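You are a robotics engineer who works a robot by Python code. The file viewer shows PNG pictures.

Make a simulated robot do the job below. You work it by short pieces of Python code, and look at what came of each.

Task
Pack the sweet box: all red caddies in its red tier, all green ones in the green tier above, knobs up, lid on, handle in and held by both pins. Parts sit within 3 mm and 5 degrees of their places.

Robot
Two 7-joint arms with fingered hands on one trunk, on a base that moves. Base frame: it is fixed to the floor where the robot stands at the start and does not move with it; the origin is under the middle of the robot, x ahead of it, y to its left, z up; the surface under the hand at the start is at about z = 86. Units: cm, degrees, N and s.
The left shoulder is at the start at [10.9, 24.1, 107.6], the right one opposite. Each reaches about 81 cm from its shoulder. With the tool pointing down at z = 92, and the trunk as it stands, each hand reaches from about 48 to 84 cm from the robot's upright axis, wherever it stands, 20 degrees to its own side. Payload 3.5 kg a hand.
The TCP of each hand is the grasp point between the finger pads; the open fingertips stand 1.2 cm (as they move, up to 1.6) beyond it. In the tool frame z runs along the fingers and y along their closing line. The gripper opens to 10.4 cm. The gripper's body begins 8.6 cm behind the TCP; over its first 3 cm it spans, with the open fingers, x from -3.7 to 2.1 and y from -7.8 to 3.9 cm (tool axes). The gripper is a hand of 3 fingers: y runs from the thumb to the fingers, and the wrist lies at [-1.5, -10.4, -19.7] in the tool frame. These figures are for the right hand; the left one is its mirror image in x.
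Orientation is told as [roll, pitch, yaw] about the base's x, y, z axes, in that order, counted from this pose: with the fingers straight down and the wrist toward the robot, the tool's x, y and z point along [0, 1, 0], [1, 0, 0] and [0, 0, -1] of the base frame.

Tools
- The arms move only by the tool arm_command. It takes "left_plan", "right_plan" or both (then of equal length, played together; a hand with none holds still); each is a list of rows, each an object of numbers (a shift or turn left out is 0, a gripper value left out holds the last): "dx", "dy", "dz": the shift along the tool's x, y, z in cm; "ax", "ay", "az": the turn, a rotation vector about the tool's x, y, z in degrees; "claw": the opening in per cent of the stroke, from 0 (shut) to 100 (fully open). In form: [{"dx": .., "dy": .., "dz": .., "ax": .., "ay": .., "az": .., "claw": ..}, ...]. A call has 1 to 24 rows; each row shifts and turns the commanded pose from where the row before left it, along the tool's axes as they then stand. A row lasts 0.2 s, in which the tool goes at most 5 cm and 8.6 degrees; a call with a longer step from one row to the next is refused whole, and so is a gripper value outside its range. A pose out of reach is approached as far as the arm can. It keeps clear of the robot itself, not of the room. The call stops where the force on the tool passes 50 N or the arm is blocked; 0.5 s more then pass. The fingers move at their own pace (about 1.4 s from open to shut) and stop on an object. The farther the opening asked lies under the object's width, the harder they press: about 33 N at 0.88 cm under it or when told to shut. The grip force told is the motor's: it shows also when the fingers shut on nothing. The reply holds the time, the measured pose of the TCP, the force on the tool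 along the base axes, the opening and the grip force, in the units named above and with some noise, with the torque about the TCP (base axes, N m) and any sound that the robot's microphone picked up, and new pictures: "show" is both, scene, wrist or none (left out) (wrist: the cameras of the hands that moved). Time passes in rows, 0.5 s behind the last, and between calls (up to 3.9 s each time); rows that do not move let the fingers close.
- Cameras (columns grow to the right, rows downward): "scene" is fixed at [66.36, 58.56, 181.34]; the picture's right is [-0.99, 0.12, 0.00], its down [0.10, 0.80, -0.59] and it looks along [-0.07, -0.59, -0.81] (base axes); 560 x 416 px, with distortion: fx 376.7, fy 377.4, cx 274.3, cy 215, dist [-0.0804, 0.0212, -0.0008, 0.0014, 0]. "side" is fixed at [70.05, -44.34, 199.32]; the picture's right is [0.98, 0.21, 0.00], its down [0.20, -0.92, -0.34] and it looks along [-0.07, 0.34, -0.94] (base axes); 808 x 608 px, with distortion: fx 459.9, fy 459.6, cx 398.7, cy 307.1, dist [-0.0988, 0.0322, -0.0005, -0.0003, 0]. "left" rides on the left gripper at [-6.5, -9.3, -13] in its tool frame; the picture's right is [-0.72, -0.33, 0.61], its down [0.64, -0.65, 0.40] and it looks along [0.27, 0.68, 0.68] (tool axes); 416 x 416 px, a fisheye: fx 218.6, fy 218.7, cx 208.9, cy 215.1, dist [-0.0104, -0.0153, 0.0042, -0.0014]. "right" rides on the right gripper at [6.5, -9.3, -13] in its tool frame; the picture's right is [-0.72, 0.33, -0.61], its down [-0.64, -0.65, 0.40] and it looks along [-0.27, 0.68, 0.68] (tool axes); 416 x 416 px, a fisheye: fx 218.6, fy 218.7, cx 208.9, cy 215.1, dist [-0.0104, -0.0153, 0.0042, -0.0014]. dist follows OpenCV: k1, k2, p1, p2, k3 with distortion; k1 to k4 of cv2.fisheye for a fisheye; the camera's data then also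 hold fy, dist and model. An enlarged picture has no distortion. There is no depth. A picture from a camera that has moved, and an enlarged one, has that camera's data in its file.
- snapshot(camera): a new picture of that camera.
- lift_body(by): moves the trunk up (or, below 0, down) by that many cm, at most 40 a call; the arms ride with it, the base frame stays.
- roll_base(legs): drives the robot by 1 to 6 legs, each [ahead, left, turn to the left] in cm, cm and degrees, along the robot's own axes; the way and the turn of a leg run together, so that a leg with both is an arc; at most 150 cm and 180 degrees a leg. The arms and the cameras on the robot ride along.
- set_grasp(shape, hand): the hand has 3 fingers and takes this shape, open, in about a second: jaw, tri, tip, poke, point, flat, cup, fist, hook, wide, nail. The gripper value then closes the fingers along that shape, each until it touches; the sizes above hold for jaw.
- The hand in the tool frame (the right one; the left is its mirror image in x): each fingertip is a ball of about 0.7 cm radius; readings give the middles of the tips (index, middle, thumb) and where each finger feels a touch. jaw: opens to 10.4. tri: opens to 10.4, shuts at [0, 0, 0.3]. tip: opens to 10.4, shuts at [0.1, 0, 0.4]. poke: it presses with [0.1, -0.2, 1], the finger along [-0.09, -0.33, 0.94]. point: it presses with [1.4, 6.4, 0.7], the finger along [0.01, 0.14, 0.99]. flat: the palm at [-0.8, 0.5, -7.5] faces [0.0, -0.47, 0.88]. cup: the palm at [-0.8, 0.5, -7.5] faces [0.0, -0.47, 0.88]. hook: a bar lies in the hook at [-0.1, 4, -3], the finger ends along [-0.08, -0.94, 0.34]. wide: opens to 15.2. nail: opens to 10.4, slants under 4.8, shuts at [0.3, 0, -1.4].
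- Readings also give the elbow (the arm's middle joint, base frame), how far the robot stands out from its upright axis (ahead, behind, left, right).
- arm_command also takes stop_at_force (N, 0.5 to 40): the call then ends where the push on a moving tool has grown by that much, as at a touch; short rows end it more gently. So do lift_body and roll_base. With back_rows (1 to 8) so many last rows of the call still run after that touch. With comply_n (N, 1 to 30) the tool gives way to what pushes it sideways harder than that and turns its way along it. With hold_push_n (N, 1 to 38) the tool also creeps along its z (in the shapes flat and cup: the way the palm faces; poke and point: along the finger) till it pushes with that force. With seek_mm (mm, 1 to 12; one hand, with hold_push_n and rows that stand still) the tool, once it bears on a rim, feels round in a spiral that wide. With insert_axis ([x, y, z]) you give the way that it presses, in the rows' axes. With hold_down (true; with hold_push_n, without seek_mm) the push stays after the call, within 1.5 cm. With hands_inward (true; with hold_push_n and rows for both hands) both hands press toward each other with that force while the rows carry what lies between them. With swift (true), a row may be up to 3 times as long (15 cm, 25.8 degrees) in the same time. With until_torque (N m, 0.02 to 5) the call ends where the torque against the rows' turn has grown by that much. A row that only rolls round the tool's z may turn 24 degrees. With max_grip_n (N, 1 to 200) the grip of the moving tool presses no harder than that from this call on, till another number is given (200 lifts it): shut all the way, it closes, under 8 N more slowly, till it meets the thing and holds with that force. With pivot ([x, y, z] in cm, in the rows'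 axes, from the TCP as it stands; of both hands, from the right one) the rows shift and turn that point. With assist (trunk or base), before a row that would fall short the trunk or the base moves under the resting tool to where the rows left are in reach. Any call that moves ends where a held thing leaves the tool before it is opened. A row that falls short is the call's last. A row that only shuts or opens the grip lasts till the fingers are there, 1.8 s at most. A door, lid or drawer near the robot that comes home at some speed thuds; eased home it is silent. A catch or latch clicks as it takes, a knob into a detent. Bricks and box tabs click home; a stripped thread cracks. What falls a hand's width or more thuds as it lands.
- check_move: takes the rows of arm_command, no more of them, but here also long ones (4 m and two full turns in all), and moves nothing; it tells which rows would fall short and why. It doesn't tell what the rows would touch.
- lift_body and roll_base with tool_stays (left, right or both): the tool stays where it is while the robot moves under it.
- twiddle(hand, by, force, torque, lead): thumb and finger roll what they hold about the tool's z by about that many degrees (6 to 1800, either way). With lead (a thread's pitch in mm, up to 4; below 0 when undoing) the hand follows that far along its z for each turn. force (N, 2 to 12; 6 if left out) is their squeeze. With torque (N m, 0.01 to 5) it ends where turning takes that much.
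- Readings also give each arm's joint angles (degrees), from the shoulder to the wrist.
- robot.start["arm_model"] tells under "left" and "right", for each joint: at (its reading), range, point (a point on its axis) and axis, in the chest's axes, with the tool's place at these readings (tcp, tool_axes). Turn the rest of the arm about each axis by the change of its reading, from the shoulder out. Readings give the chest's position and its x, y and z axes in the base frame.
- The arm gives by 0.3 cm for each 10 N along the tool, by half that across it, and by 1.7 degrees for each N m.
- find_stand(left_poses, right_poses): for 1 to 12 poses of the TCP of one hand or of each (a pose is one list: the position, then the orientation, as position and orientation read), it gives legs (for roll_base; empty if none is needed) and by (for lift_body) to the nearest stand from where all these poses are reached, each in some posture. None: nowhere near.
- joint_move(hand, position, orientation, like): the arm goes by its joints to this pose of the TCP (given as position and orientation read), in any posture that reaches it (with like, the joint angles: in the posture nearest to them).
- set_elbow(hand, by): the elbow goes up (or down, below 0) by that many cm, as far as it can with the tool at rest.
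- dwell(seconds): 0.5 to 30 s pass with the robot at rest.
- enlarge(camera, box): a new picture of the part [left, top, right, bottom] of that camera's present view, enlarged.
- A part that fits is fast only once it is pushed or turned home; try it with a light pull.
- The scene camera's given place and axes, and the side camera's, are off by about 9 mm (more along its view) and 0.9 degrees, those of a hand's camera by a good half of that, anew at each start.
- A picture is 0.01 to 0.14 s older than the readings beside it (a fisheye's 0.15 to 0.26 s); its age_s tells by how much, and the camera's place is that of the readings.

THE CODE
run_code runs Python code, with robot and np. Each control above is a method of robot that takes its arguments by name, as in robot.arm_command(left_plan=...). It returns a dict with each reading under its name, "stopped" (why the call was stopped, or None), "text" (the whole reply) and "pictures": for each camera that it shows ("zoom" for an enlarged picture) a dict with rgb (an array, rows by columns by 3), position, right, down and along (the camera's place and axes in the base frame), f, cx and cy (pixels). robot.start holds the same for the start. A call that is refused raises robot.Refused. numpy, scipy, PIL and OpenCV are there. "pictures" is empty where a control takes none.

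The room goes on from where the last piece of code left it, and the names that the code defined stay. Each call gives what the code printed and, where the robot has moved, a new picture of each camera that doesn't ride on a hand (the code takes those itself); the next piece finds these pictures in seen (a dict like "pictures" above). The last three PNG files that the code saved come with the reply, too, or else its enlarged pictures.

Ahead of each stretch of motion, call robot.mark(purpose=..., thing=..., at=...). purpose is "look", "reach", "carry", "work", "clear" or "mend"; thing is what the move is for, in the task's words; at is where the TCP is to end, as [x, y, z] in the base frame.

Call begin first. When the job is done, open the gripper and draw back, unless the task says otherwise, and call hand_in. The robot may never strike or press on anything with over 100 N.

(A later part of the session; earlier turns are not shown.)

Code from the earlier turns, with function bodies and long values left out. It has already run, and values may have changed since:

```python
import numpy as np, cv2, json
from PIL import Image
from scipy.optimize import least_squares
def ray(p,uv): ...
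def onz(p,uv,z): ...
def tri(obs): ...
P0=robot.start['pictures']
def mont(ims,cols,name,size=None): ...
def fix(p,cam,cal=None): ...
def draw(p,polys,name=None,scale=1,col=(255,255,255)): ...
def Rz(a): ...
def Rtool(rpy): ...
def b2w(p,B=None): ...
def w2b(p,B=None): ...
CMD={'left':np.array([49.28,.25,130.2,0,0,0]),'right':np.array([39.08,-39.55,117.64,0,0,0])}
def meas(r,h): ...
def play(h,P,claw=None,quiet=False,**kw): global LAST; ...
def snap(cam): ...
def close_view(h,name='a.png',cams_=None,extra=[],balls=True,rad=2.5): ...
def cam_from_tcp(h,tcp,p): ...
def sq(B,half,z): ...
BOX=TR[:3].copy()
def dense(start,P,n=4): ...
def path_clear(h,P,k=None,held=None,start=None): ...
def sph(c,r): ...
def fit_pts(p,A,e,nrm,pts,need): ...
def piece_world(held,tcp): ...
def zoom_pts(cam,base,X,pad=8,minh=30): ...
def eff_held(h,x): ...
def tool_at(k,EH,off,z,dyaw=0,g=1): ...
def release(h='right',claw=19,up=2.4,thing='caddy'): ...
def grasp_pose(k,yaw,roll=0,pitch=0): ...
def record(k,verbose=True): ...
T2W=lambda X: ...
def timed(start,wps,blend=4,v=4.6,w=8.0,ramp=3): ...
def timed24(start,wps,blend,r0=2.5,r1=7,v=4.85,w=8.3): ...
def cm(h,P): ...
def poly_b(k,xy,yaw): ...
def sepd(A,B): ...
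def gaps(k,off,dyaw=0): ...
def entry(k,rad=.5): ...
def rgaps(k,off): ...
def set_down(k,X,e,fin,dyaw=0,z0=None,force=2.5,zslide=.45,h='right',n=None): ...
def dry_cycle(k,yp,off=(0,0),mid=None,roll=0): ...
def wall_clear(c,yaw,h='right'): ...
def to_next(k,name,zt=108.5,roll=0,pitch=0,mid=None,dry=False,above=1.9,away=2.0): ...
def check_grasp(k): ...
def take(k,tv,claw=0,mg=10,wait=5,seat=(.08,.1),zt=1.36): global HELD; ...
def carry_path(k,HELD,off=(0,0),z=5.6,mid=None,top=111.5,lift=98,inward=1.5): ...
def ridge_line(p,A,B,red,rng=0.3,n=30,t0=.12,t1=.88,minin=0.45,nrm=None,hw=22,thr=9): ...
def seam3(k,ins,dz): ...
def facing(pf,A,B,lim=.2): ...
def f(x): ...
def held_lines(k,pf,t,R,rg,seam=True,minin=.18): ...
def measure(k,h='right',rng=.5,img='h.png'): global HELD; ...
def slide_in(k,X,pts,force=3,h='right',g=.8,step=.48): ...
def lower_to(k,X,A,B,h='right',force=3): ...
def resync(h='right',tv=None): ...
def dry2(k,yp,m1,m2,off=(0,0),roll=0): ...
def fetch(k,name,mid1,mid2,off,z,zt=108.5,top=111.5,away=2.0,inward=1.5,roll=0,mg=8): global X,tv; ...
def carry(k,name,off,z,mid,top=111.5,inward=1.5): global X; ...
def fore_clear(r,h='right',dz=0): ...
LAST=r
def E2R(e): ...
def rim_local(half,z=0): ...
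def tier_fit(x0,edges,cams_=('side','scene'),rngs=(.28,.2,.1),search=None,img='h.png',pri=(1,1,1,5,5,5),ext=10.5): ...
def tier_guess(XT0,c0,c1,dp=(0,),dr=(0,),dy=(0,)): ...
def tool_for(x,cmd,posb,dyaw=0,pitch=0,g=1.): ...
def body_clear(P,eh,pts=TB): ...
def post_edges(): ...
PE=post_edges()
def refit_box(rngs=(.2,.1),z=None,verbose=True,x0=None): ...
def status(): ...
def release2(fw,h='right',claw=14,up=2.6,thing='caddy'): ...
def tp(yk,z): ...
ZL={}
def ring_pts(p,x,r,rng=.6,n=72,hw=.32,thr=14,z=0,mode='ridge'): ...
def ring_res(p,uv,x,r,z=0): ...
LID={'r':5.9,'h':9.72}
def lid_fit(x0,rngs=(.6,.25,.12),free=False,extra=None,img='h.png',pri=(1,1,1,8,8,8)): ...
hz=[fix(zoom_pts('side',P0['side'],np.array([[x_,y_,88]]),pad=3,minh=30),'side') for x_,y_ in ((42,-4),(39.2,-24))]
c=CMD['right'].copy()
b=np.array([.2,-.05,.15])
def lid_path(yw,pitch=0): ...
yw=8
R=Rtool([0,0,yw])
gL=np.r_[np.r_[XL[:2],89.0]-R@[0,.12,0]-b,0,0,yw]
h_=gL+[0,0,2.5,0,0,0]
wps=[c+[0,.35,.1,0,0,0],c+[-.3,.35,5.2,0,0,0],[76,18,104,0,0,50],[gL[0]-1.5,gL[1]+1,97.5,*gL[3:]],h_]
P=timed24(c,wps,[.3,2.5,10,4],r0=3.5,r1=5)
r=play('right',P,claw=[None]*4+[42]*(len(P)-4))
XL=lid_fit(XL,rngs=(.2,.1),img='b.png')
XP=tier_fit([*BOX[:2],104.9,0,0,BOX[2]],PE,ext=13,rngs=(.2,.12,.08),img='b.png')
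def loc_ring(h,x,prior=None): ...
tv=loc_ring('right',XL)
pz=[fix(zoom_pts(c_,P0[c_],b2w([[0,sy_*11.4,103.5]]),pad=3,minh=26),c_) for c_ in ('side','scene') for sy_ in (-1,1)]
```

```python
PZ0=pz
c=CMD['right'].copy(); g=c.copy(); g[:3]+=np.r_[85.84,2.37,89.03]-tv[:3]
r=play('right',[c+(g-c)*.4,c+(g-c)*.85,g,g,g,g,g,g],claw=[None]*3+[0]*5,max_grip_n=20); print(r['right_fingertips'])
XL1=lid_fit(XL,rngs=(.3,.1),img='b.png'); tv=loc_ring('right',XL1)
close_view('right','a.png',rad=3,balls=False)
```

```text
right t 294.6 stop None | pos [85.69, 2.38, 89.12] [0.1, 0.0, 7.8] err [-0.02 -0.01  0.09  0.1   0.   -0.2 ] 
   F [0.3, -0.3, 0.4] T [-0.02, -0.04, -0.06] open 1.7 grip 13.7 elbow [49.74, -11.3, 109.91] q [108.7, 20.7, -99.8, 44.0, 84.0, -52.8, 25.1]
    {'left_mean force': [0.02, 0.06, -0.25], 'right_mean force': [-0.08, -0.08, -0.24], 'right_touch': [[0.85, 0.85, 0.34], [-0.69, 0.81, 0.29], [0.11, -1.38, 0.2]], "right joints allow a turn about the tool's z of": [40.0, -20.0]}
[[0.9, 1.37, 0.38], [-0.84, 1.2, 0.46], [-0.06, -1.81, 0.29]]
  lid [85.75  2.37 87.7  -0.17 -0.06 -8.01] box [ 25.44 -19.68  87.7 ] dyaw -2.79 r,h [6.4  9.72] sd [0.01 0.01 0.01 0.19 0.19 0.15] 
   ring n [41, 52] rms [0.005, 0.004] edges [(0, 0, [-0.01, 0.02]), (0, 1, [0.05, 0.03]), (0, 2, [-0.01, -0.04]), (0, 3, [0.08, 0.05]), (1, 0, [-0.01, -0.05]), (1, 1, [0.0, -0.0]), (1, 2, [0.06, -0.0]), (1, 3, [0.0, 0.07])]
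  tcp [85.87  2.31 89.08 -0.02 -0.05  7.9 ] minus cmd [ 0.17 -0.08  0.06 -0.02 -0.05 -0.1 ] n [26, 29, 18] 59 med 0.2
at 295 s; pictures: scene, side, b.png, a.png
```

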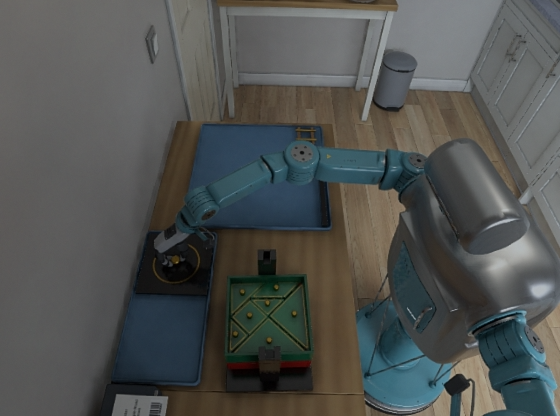

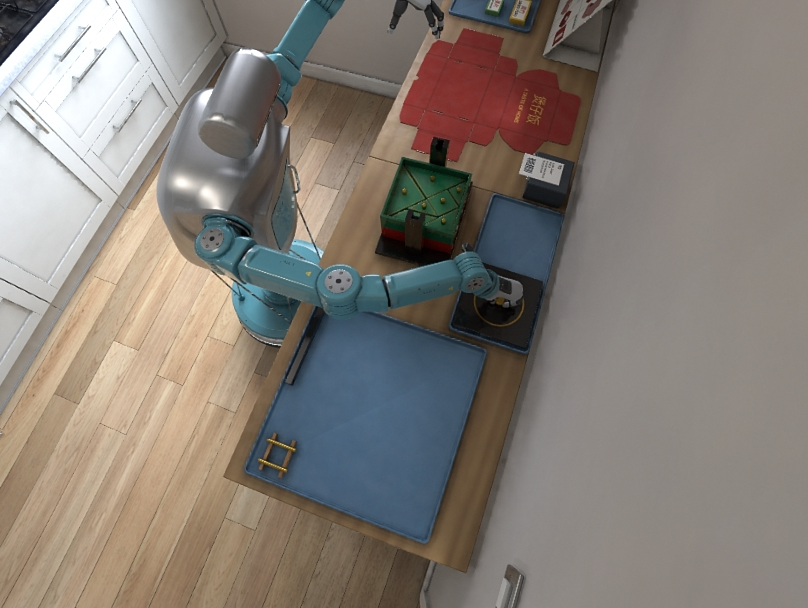

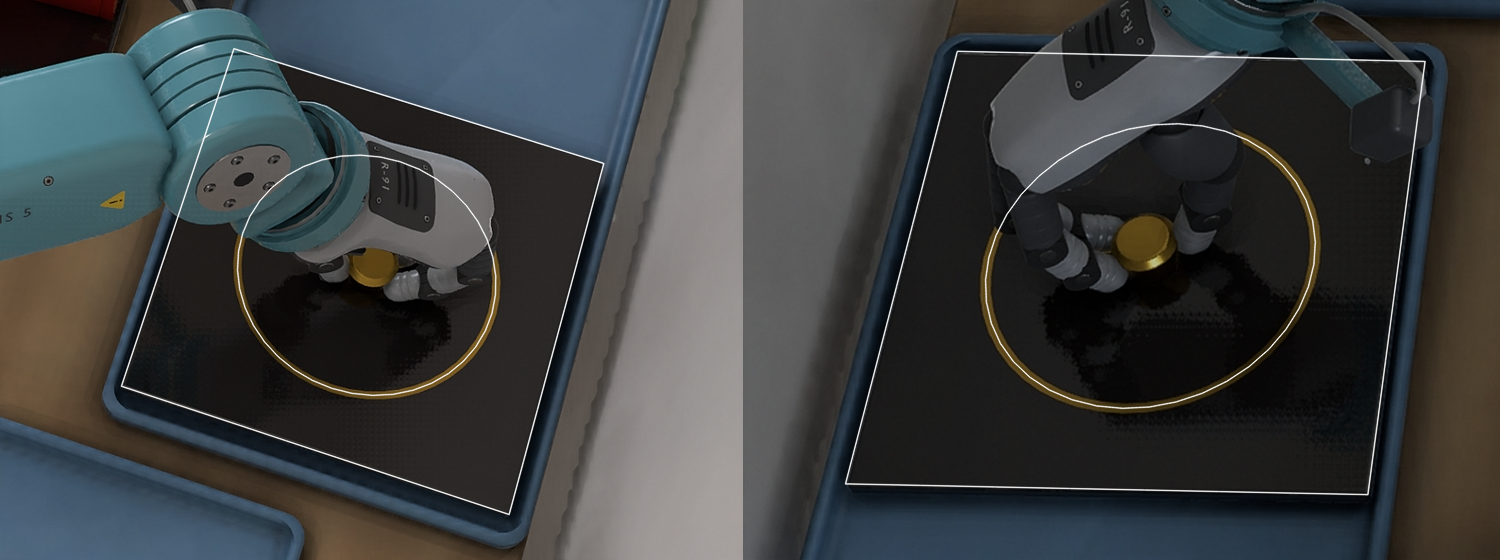

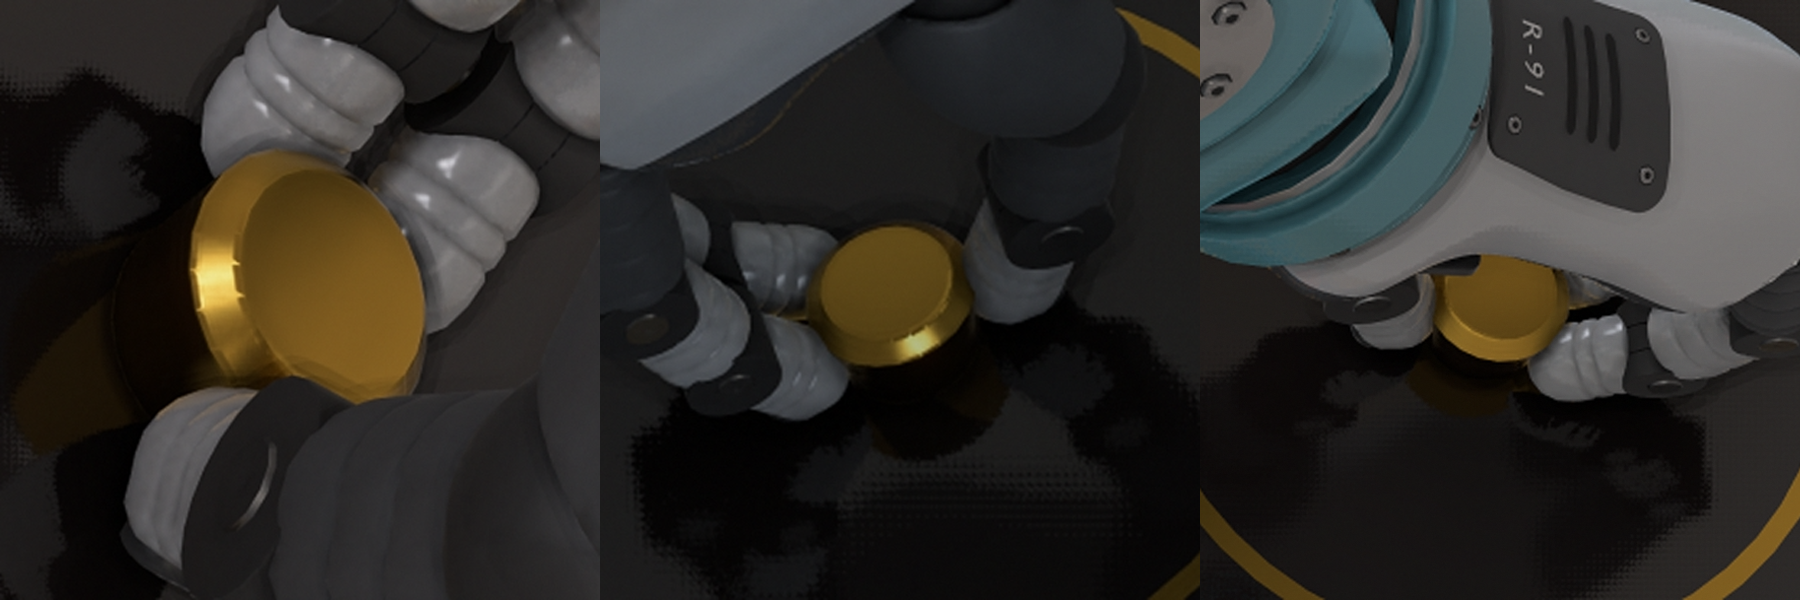

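```python
c=CMD['right'].copy()
LB=np.concatenate([np.linspace(Q_[i],Q_[(i+1)%4],14) for z_ in (0,-1.12) for Q_ in [rim_local(9.72,z_)] for i in range(4)])
H,eh=tool_for(XL1,c,[0,0,107.6])
wps=[c+[-.2,0,7,0,0,0],[82,5,104.5,0,0,9],[73,14.5,111.5,0,0,10],[H[0]+1,H[1]-1,111,*H[3:]],H]
P=timed(c,wps,[4,8,8,2],v=3.6,ramp=(5,5)); print(len(P),H,cm('right',P),body_clear(P,eh,LB))
# clearance to the tier's rim
m=9
for p in dense(c,P):
    W_=w2b((LB@eh[1].T+eh[0])@Rtool(p[3:]).T+p[:3]); d=np.c_[np.maximum(abs(W_[:,:2])-9.76,0),np.maximum(W_[:,2]-97.92,0)]; m=min(m,np.linalg.norm(d,axis=1).min())
print('tier clear',m)
if m>2 and body_clear(P,eh,LB)>1.3 and 'every row' in cm('right',P):
    robot.mark(purpose='carry',thing='lid',at=[float(H[0]),float(H[1]),100.0])
    r=play('right',P); print(r['right_fingertips'])
    XL2=lid_fit(np.r_[BOX[:2],107.6,0,0,BOX[2]],rngs=(1.0,.6,.3,.12))
```

```text
18 [ 62.16  24.29 108.92   0.18   0.01  10.79] every row is in reach 1.52
tier clear 3.5590924454965007
right t 298.7 stop None | pos [62.06, 24.2, 109.02] [0.0, 0.2, 10.7] err [-0.1  -0.09  0.1  -0.18  0.19 -0.09] 
   F [0.2, 0.6, -2.9] T [0.04, -0.02, 0.01] open 1.47 grip 20.8 elbow [44.65, -5.91, 125.15] q [139.7, 10.1, -95.3, 84.6, 90.2, -81.0, 69.9]
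    {'right_touch': [[0.65, 0.99, 0.25], [-0.6, 0.83, 0.3], [-0.03, -1.29, 0.24]], "right joints allow a turn about the tool's z of": [70.0, -110.0]}
[[0.9, 1.37, 0.38], [-0.81, 1.14, 0.33], [0.0, -1.81, 0.17]]
  lid [ 62.27  24.35 107.6   -2.97   0.92  -0.73] box [  0.06   0.08 107.6 ] dyaw 4.50 r,h [6.4  9.72] sd [0.01 0.01 0.02 0.27 0.2  0.15] 
   ring n [52, 52] rms [0.012, 0.013] edges [(0, 0, [-0.04, -0.05]), (0, 1, [-0.05, 0.01]), (0, 2, [-0.05, -0.07]), (0, 3, [0.05, 0.01]), (1, 0, [-0.09, -0.09]), (1, 1, [0.01, 0.01]), (1, 2, [-0.12, 0.02]), (1, 3, [0.01, -0.02])]
at 299 s; pictures: scene, side, h.png
```

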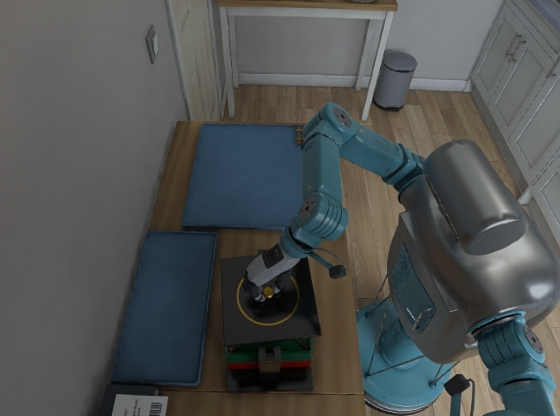

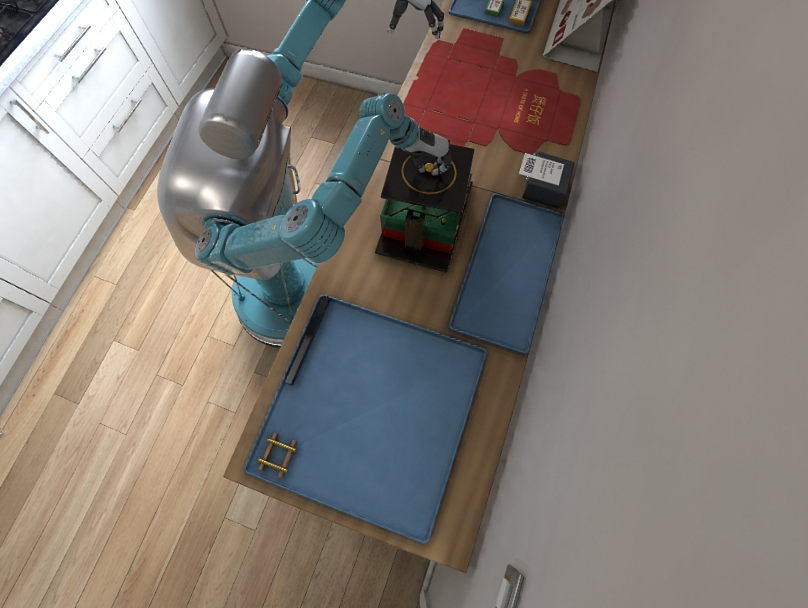

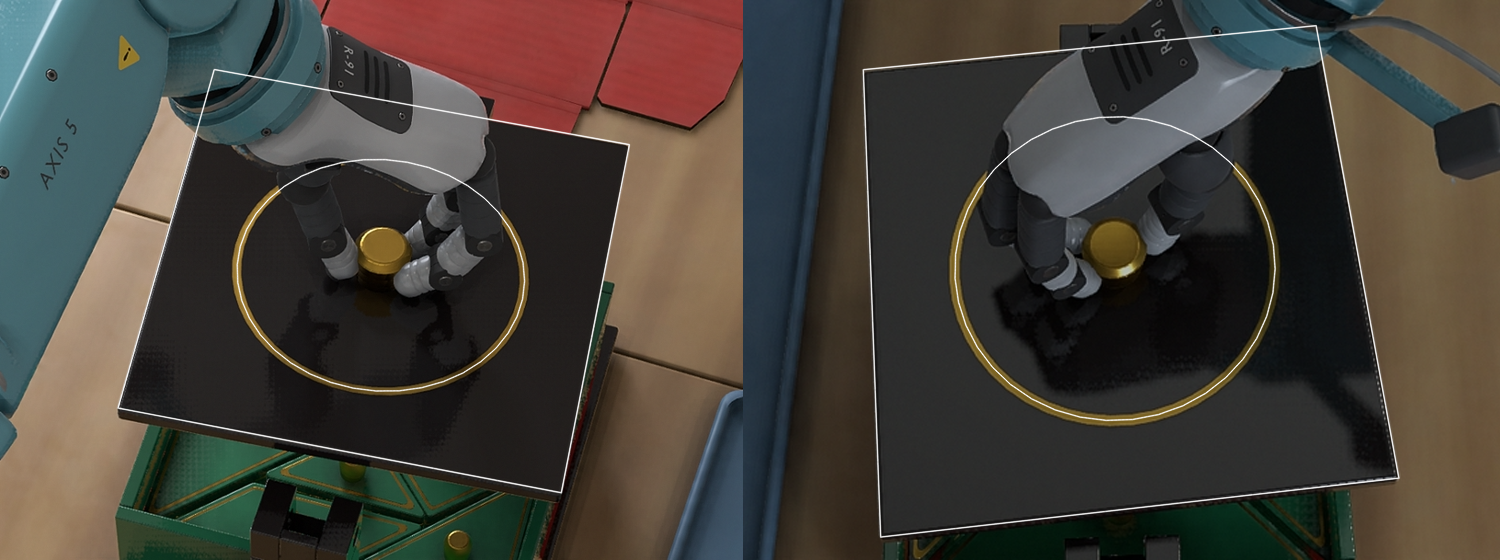

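```python
c=CMD['right'].copy()
A_,eh=tool_for(XL2,c,[0,.06,106.7],g=.9); B_,_=tool_for(XL2,c,[0,.04,99.9],g=.9)
P=timed(c,[A_,B_],blend=.4,v=1.0,w=2.5,ramp=1.2); print(len(P),A_,body_clear(P,eh,LB))
r=play('right',P,stop_at_force=4)
XL3=lid_fit(np.r_[BOX[:2],99.9,0,0,BOX[2]],rngs=(.6,.3,.12))
```

```text
10 [ 62.07  24.23 108.02   2.64  -1.33   6.24] 0.31
right t 302.3 stop None | pos [61.97, 24.25, 101.4] [2.7, -1.4, 6.0] err [-0.1   0.04  0.18  0.06 -0.07 -0.24] 
   F [1.3, -0.3, -2.2] T [-0.02, 0.02, 0.02] open 1.51 grip 20.5 elbow [46.32, -6.78, 122.68] q [135.1, 12.0, -101.0, 96.0, 81.3, -75.6, 86.4]
    {'right_touch': [[0.75, 1.01, 0.27], [-0.67, 0.78, 0.35], [0.03, -1.3, 0.21]], "right joints allow a turn about the tool's z of": [90.0, -130.0]}
  lid [ 62.24  24.44 100.04   1.79   0.19  -3.17] box [  0.03   0.16 100.04] dyaw 2.06 r,h [6.4  9.72] sd [0.01 0.01 0.01 0.24 0.21 0.17] 
   ring n [53, 52] rms [0.006, 0.004] edges [(0, 0, [-0.07, -0.07]), (0, 1, [0.08, 0.08]), (0, 2, [-0.04, -0.03]), (0, 3, [0.01, -0.01]), (1, 0, [-0.09, -0.07]), (1, 1, [-0.01, 0.01]), (1, 2, [-0.11, -0.11]), (1, 3, [0.0, 0.0])]
at 302 s; pictures: scene, side, h.png
```

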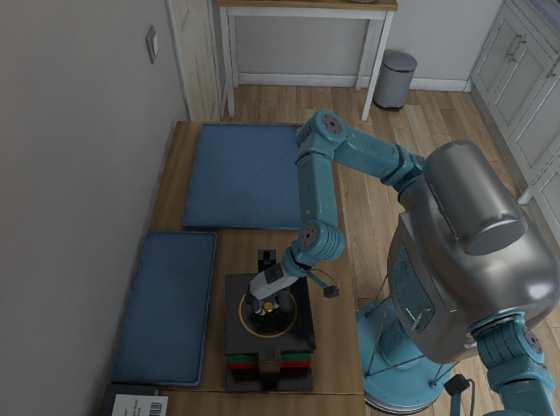

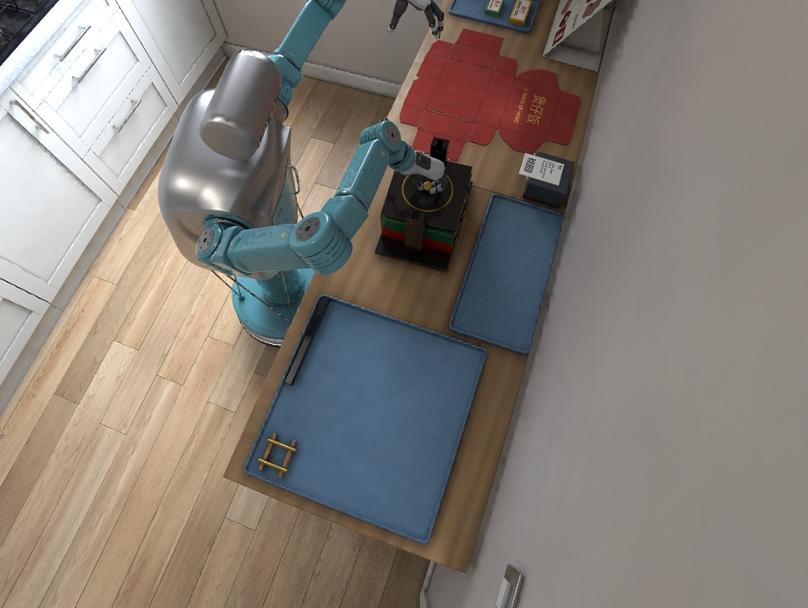

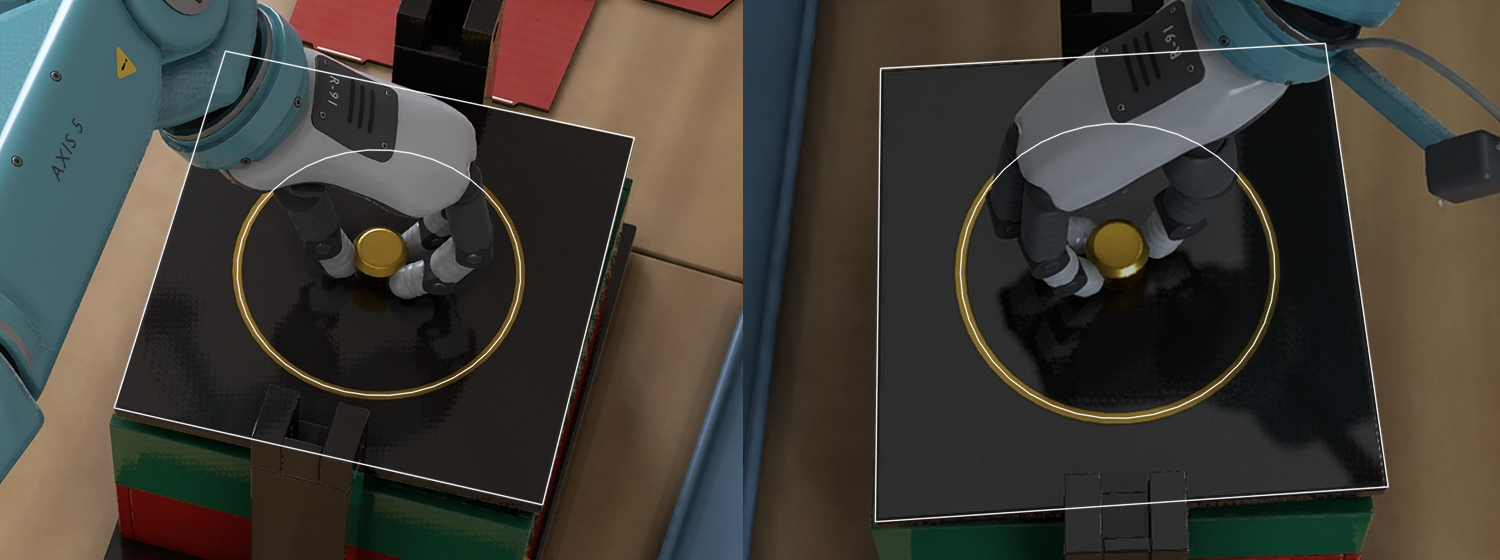

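```python
XL3=lid_fit(XL3,rngs=(.2,.1))
c=CMD['right'].copy()
A_,eh=tool_for(XL3,c,[0,0,99.6],g=.7); B_,_=tool_for(XL3,c,[0,0,99.25],g=.7)
r=play('right',np.array([(c+A_)/2,A_,B_]),stop_at_force=3)
XL4=lid_fit(np.r_[BOX[:2],99.25,0,0,BOX[2]],rngs=(.4,.2,.1))
```

```text
lid [ 62.25  24.44 100.07   1.83   0.19  -3.17] box [  0.03   0.17 100.07] dyaw 2.05 r,h [6.4  9.72] sd [0.01 0.01 0.01 0.19 0.19 0.16] 
   ring n [53, 52] rms [0.006, 0.006] edges [(0, 0, [-0.07, -0.08]), (0, 1, [0.09, 0.07]), (0, 2, [-0.07, -0.01]), (0, 3, [0.01, -0.01]), (1, 0, [-0.07, -0.08]), (1, 1, [-0.01, 0.01]), (1, 2, [-0.1, -0.09]), (1, 3, [-0.0, -0.0])]
right t 303.4 stop None | pos [62.01, 24.03, 100.41] [1.4, -1.0, 4.3] err [-0.01 -0.05  0.    0.05  0.25  0.08] 
   F [-0.5, 1.5, -3.6] T [-0.03, 0.02, -0.01] open 1.45 grip 19.6 elbow [46.08, -6.09, 122.69] q [135.4, 10.7, -102.6, 95.7, 81.6, -76.3, 88.2]
    {'right_touch': [[0.88, 1.03, 0.27], [-0.56, 0.78, 0.28], [0.01, -1.29, 0.16]], "right joints allow a turn about the tool's z of": [80.0, -140.0]}
  lid [62.2  24.24 99.16  0.98  0.7  -4.53] box [-0.   -0.04 99.16] dyaw 0.70 r,h [6.4  9.72] sd [0.01 0.01 0.01 0.24 0.19 0.16] 
   ring n [53, 52] rms [0.004, 0.005] edges [(0, 0, [-0.07, -0.08]), (0, 1, [0.03, 0.1]), (0, 2, [-0.07, -0.04]), (0, 3, [-0.0, -0.01]), (1, 0, [-0.07, -0.07]), (1, 1, [-0.01, 0.0]), (1, 2, [-0.1, -0.1]), (1, 3, [0.01, 0.01])]
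at 303 s; pictures: scene, side, h.png
```

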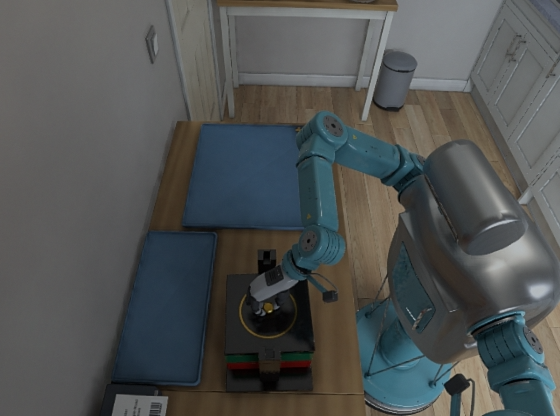

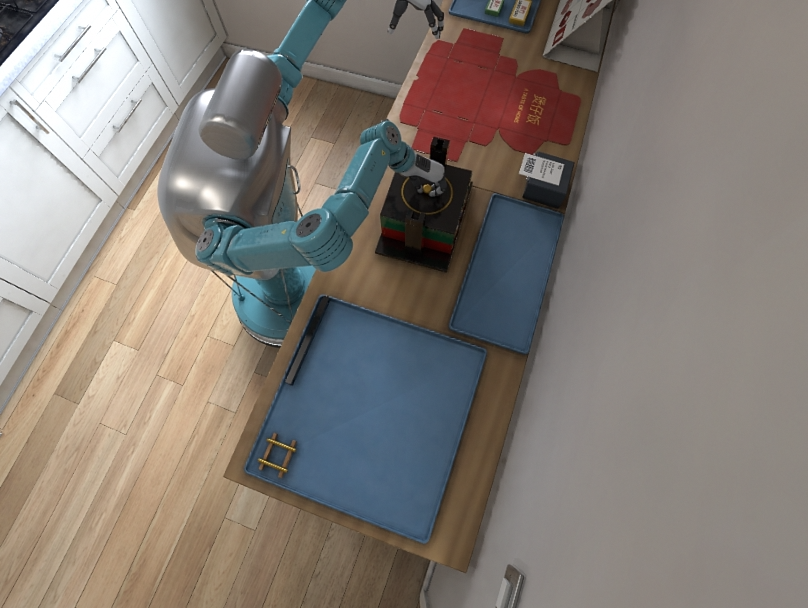

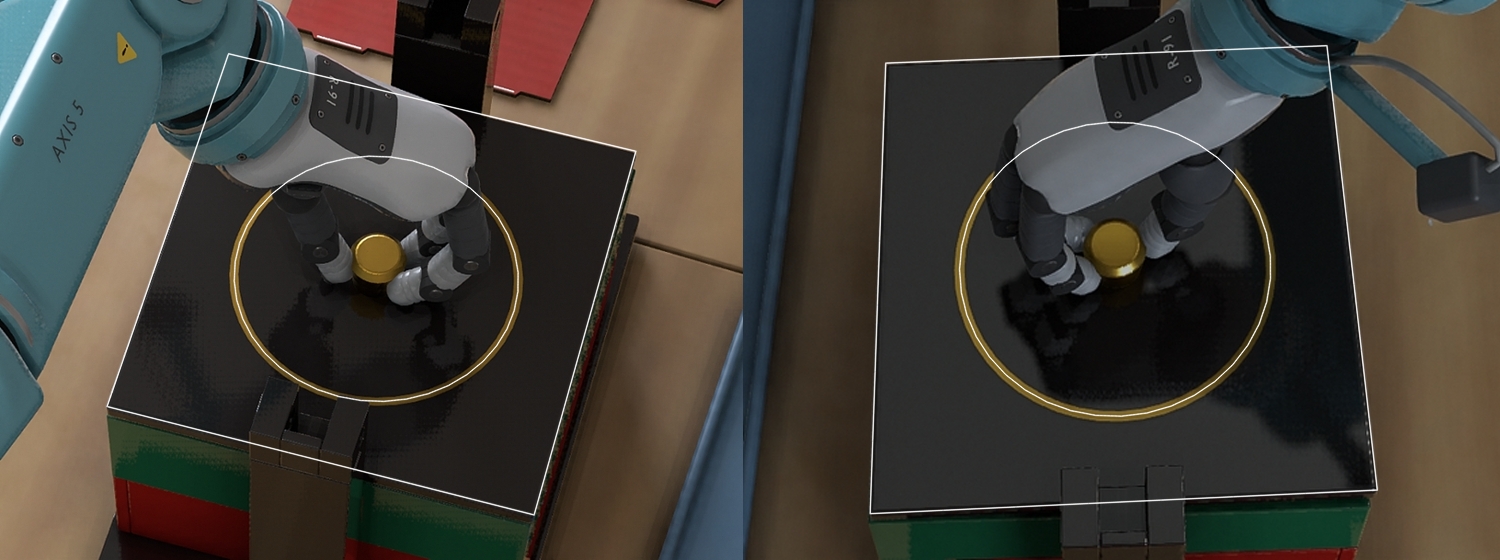

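```python
c=CMD['right'].copy()
A_,eh=tool_for(XL4,c,[0,0,99.14],dyaw=-.1,g=.7); d=np.array([0,0,-1.,0,0,0])
r=play('right',np.array([A_,A_+d*.2,A_+d*.4,A_+d*.6,A_+d*.75]),stop_at_force=7)
XL5=lid_fit(np.r_[BOX[:2],98.7,0,0,BOX[2]],rngs=(.4,.2,.1))
```

```text
right t 305.2 stop stopped in row 5 (right hand): the force on the tool changed by as much as was asked; the commanded pose now lies on the row's line, as far along as the tool got | pos [61.95, 24.15, 100.28] [0.8, -1.7, 3.5] err [-0.06  0.02  0.64  0.2  -0.08  0.05] 
   F [0.4, -0.9, -1.3] T [-0.01, 0.01, 0.02] open 1.44 grip 20.1 elbow [46.44, -5.88, 122.73] q [135.3, 10.0, -103.0, 95.9, 80.7, -77.0, 89.5]
    {'right_touch': [[0.8, 1.02, 0.38], [-0.4, 0.78, 0.33], [0.0, -1.35, 0.18]], "right joints allow a turn about the tool's z of": [80.0, -140.0], 'stopped in row 5 (right hand)': "the force on the tool changed by as much as was asked; the commanded pose now lies on the row's line, as far along as the tool got"}
  lid [62.2  24.31 98.81 -0.09 -0.11 -5.39] box [-0.    0.03 98.81] dyaw -0.17 r,h [6.4  9.72] sd [0.01 0.01 0.01 0.21 0.19 0.15] 
   ring n [52, 52] rms [0.006, 0.005] edges [(0, 0, [0.02, -0.08]), (0, 1, [0.01, 0.07]), (0, 2, [-0.07, -0.05]), (0, 3, [0.01, 0.0]), (1, 0, [-0.08, -0.05]), (1, 1, [-0.0, 0.01]), (1, 2, [-0.1, -0.1]), (1, 3, [0.0, 0.0])]
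at 305 s; pictures: scene, side, h.png
```

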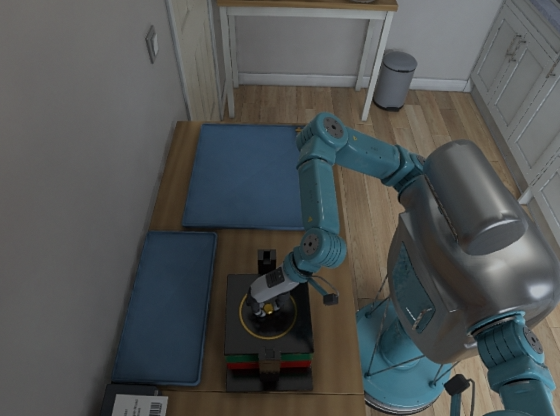

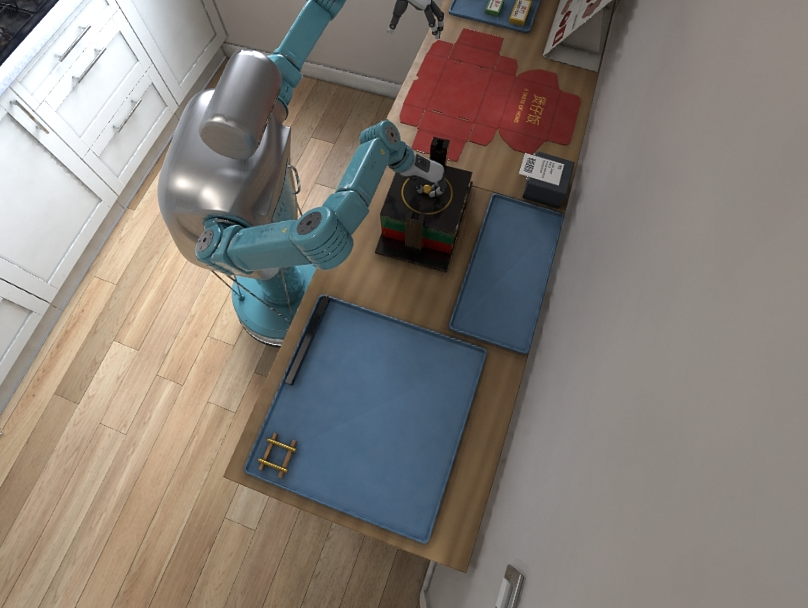

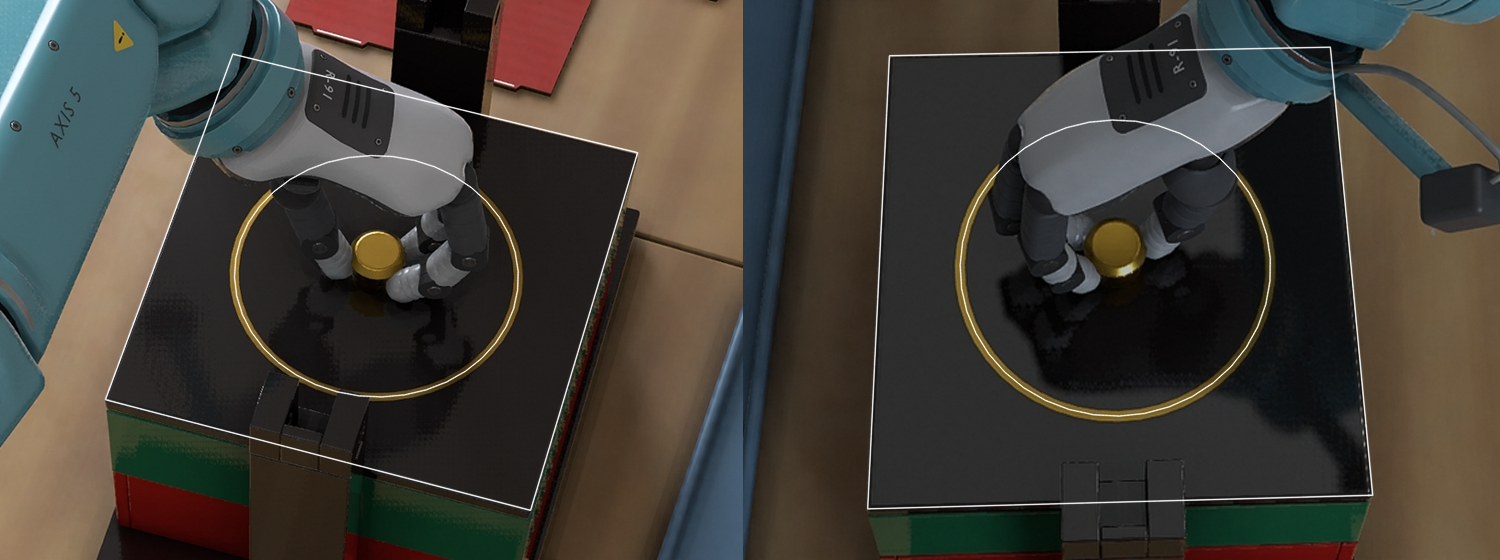

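```python
ims=[]
for c_,pt_ in (('side',[-7,-9.76,98]),('side',[7,-9.76,98]),('scene',[7,9.76,98]),('scene',[-7,9.76,98])):
    z_=fix(zoom_pts(c_,P0[c_],b2w([pt_]),pad=3,minh=24),c_); im=draw(z_,[sq(BOX,9.76,97.92)],col=(255,255,0)); 
    ims.append(np.clip((z_['rgb']/255.)**.6*255,0,255).astype(np.uint8))
mont(ims,2,'a.png',size=(808,608))
p_=snap('right'); Image.fromarray(np.clip((p_['rgb']/255.)**.7*255,0,255).astype(np.uint8)).resize((832,832)).save('b.png')
```

```text
at 305 s; pictures: a.png, b.png
```

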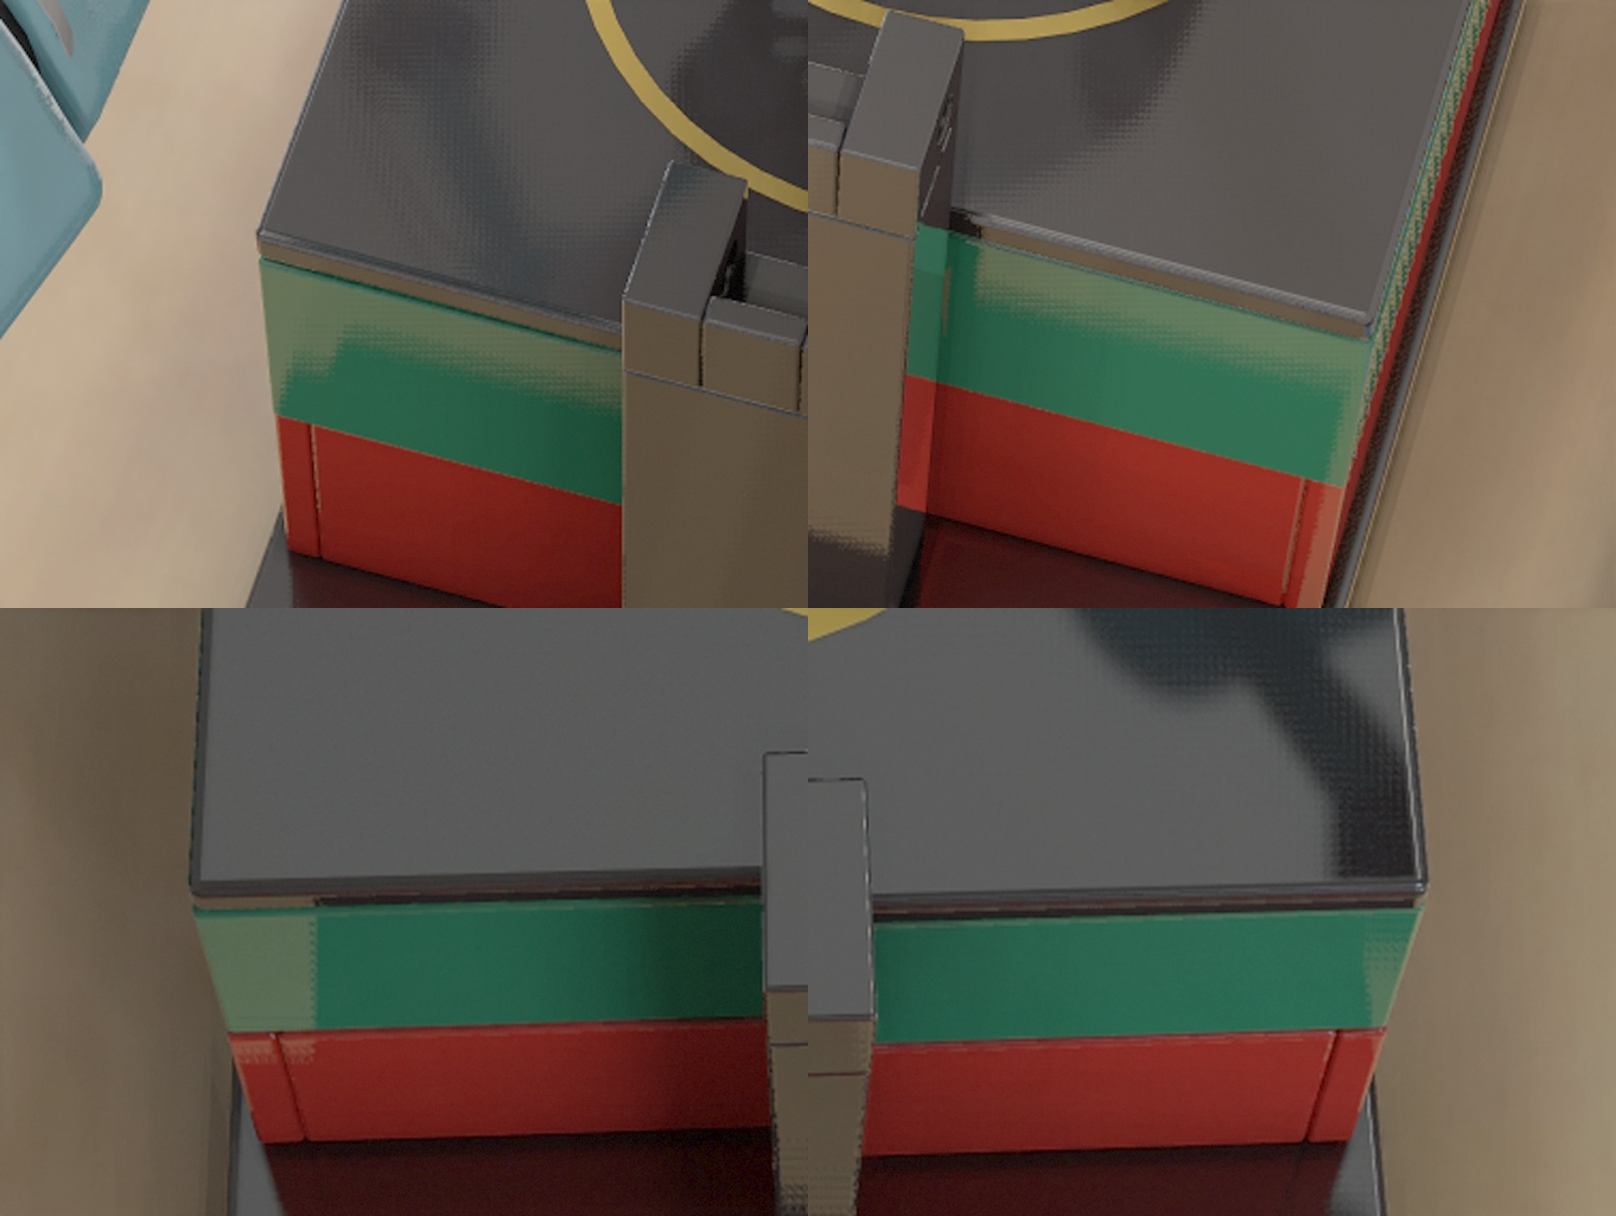

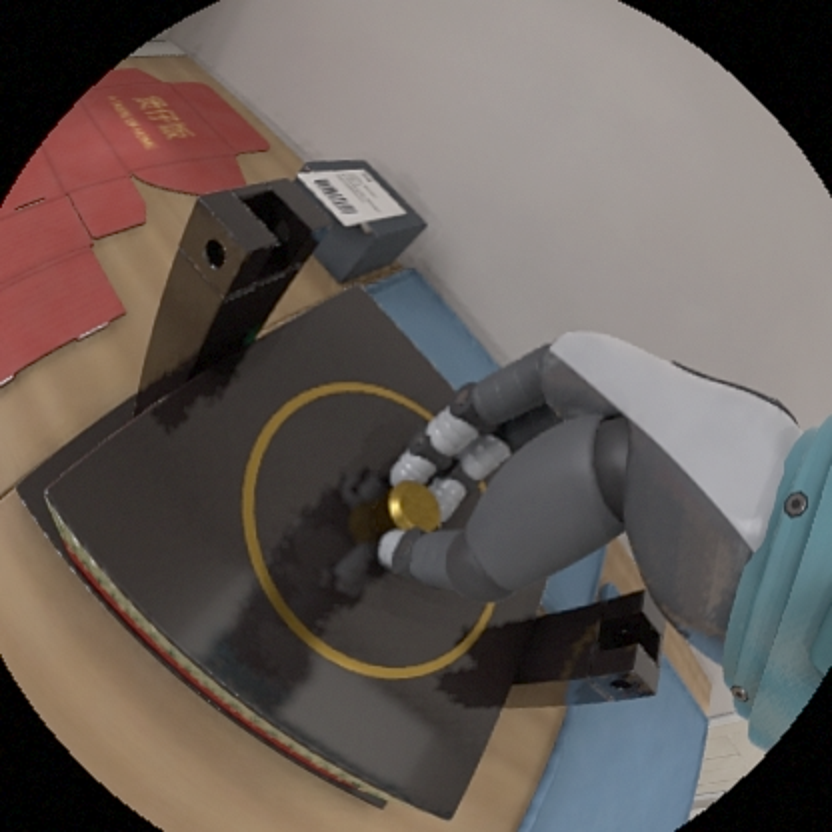

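```python
tvL=loc_ring('right',XL5,prior=meas(LAST,'right')+[.25,0,-.05,0,0,0])
PB=np.r_[XP[:2],XP[5]]
def pw(p): return b2w(p,PB)
bs=snap('right'); HZ=[]
for sy_ in (1,-1):
    z_=zoom_pts('right',bs,pw([[-2.17,sy_*10.1,105],[-2.17,sy_*12.76,102.5],[2.17,sy_*12.76,105],[-2.17,sy_*12.76,105]]),pad=5); HZ.append(z_)
ims=[]
for z_,sy_ in zip(HZ,(1,-1)):
    pf=cam_from_tcp('right',tvL,z_); q=dict(pf); q['rgb']=np.clip((z_['rgb']/255.)**.6*255,0,255).astype(np.uint8)
    ims.append(draw(q,[pw([[-2.17,sy_*10.1,105],[-2.17,sy_*12.76,105],[-2.17,sy_*12.76,103],[-2.17,sy_*10.1,103]])],scale=2,col=(255,255,0)))
mont(ims,2,'a.png')
```

```text
tcp [ 62.27  24.16 100.19   0.75  -1.71   3.5 ] minus cmd [ 0.32  0.01 -0.09 -0.05 -0.01 -0.  ] n [26, 28, 18] 59 med 0.19
at 305 s; pictures: a.png
```

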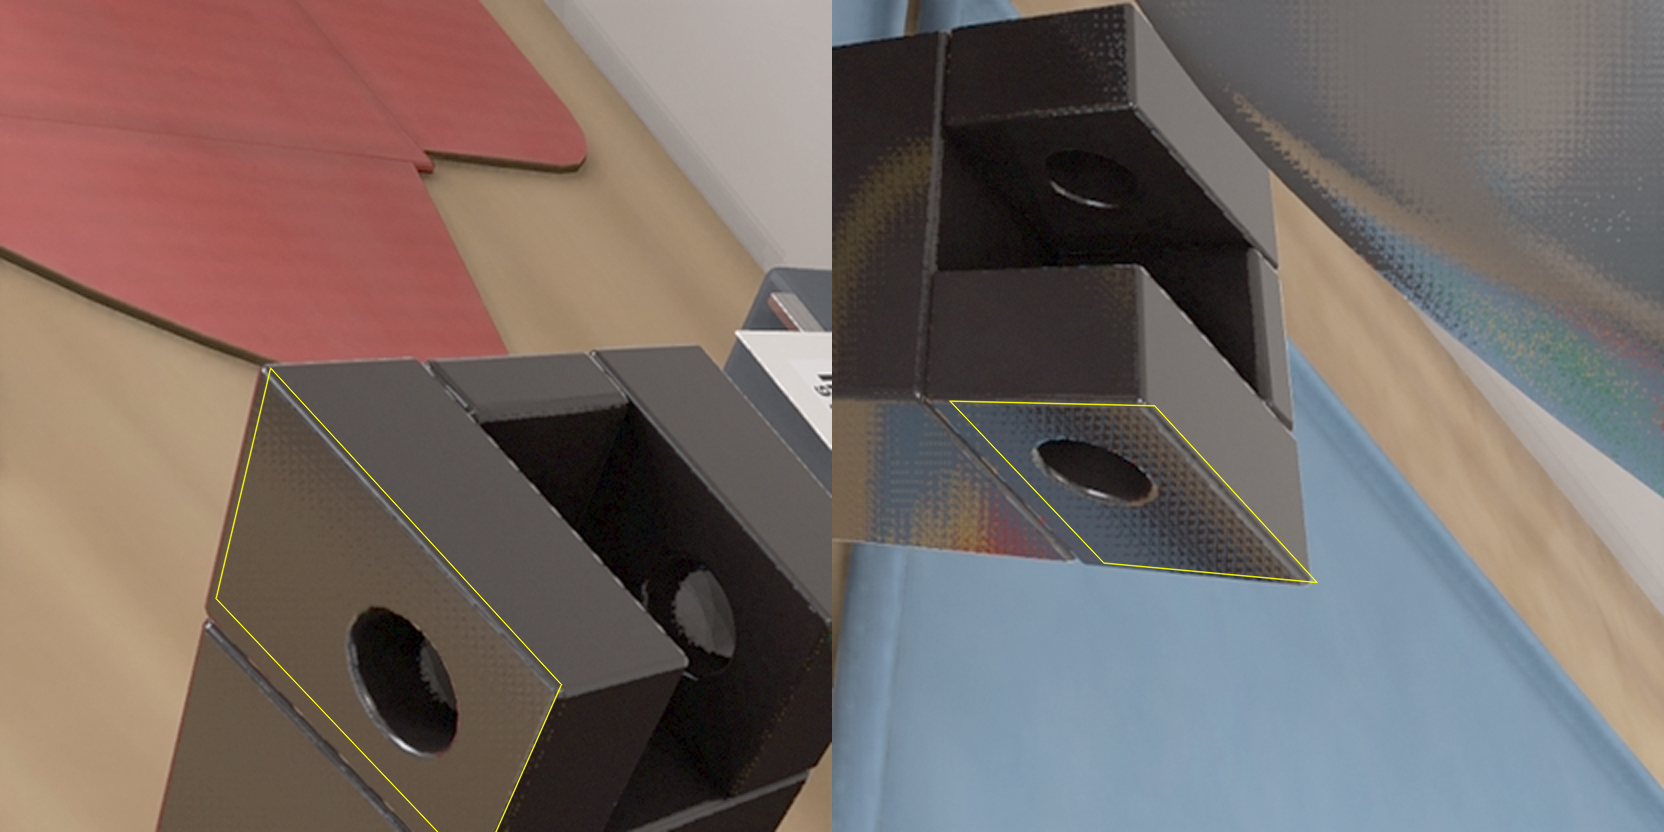

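```python
def on_face(pf,uv,x=-2.17,B=None):
    B=PB if B is None else B
    o=w2b(pf['position'],B)[0]; d=ray(pf,uv)@Rz(B[2]); return o+d*((x-o[0])/d[:,0])[:,None]
pf=cam_from_tcp('right',tvL,HZ[0]); u=lambda a:(np.array(a,float)+.5)/2-.5
print('far corners',on_face(pf,u([(263,367),(561,698),(205,620)]))); Hh=on_face(pf,u([(377,606),(428,757),(348,650),(459,718),(410,625),(375,725)])); print(Hh)
def circ(Pt):
    s=least_squares(lambda y:np.hypot(Pt[:,0]-y[0],Pt[:,1]-y[1])-y[2],[*Pt.mean(0),.5]); return s.x,s.fun
print(circ(Hh[:,1:]))
pf=cam_from_tcp('right',tvL,HZ[1])
print('near corners',on_face(pf,u([(313,403),(479,585),(89,398),(243,560)]))); Hh=on_face(pf,u([(201,456),(328,490),(238,438),(293,505),(295,455),(235,490)])); print(circ(Hh[:,1:]))
# pins
ps_,pc_=ZL['side','pins'],ZL['scene','pins']; s1=808/970; s2=560/970
for nm,(a,b_) in {'A rear':((430,236),(1558-970,433)),'A front':((741,352),(1228-970,425)),'B rear':((332,456),(1546-970,287)),'B front':((647,578),(1224-970,280))}.items():
    print(nm,tri([(ps_,np.array(a)*s1),(pc_,np.array(b_)*s2)]))
# handle
h1,h2=hz
for z_ in (88.5,88.6,88.7): print(z_,onz(h1,[(322,935-608),(396,960-608)],z_),onz(h2,[(1029-808,1147-608),(1102-808,1174-608)],z_))
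sh=ZL['scene','handle']; s3=560/808
print(tri([(h1,(322,935-608)),(sh,np.array((1256-808,466))*s3)]),tri([(h1,(396,960-608)),(sh,np.array((1212-808,465))*s3)]))
```

```text
far corners [[ -2.17  12.81 104.96]
 [ -2.17  10.06 104.91]
 [ -2.17  12.8  102.74]]
[[ -2.17  11.54 104.2 ]
 [ -2.17  10.8  103.5 ]
 [ -2.17  11.65 103.67]
 [ -2.17  10.68 104.03]
 [ -2.17  11.26 104.31]
 [ -2.17  11.26 103.32]]
(array([ 11.17, 103.83,   0.51]), array([ 0.01, -0.01, -0.01,  0.01, -0.02,  0.01]))
near corners [[ -2.17 -10.07 104.93]
 [ -2.17 -12.82 104.92]
 [ -2.17 -10.07 102.71]
 [ -2.17 -12.76 102.71]]
(array([-11.18, 103.83,   0.55]), array([-0.01, -0.  , -0.01, -0.02,  0.02,  0.03]))
A rear (array([ 36.35, -43.35,  87.69]), [0.01, 0.01])
A front (array([ 43.95, -44.34,  87.78]), [0.01, 0.01])
B rear (array([ 35.68, -48.28,  87.81]), [0.0, 0.0])
B front (array([ 43.25, -49.31,  87.83]), [0.0, 0.0])
88.5 [[40.7  -5.06 88.5 ]
 [42.24 -5.28 88.5 ]] [[ 37.15 -29.12  88.5 ]
 [ 38.63 -29.34  88.5 ]]
88.6 [[40.72 -5.1  88.6 ]
 [42.27 -5.32 88.6 ]] [[ 37.18 -29.14  88.6 ]
 [ 38.66 -29.35  88.6 ]]
88.7 [[40.75 -5.13 88.7 ]
 [42.29 -5.35 88.7 ]] [[ 37.2  -29.15  88.7 ]
 [ 38.69 -29.36  88.7 ]]
(array([40.63, -4.98, 88.28]), [0.0, 0.0]) (array([42.21, -5.21, 88.29]), [0.02, 0.02])
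at 305 s; pictures: none, as the robot has not moved
```

```python
E1={c_:fix(zoom_pts(c_,P0[c_],np.array([[41.4,-5.5,87.8]]),pad=3,minh=16),c_) for c_ in ('side','scene')}
E2={c_:fix(zoom_pts(c_,P0[c_],np.array([[38,-28.8,87.8]]),pad=3,minh=16),c_) for c_ in ('side','scene')}
gam=lambda a,g=.6:np.clip((a/255.)**g*255,0,255).astype(np.uint8)
print([E1[c_]['rgb'].shape for c_ in E1])
mont([gam(E1['side']['rgb']),gam(E1['scene']['rgb']),gam(E2['side']['rgb']),gam(E2['scene']['rgb'])],2,'a.png',size=(808,608))
```

```text
[(609, 808, 3), (414, 560, 3)]
at 305 s; pictures: a.png
```

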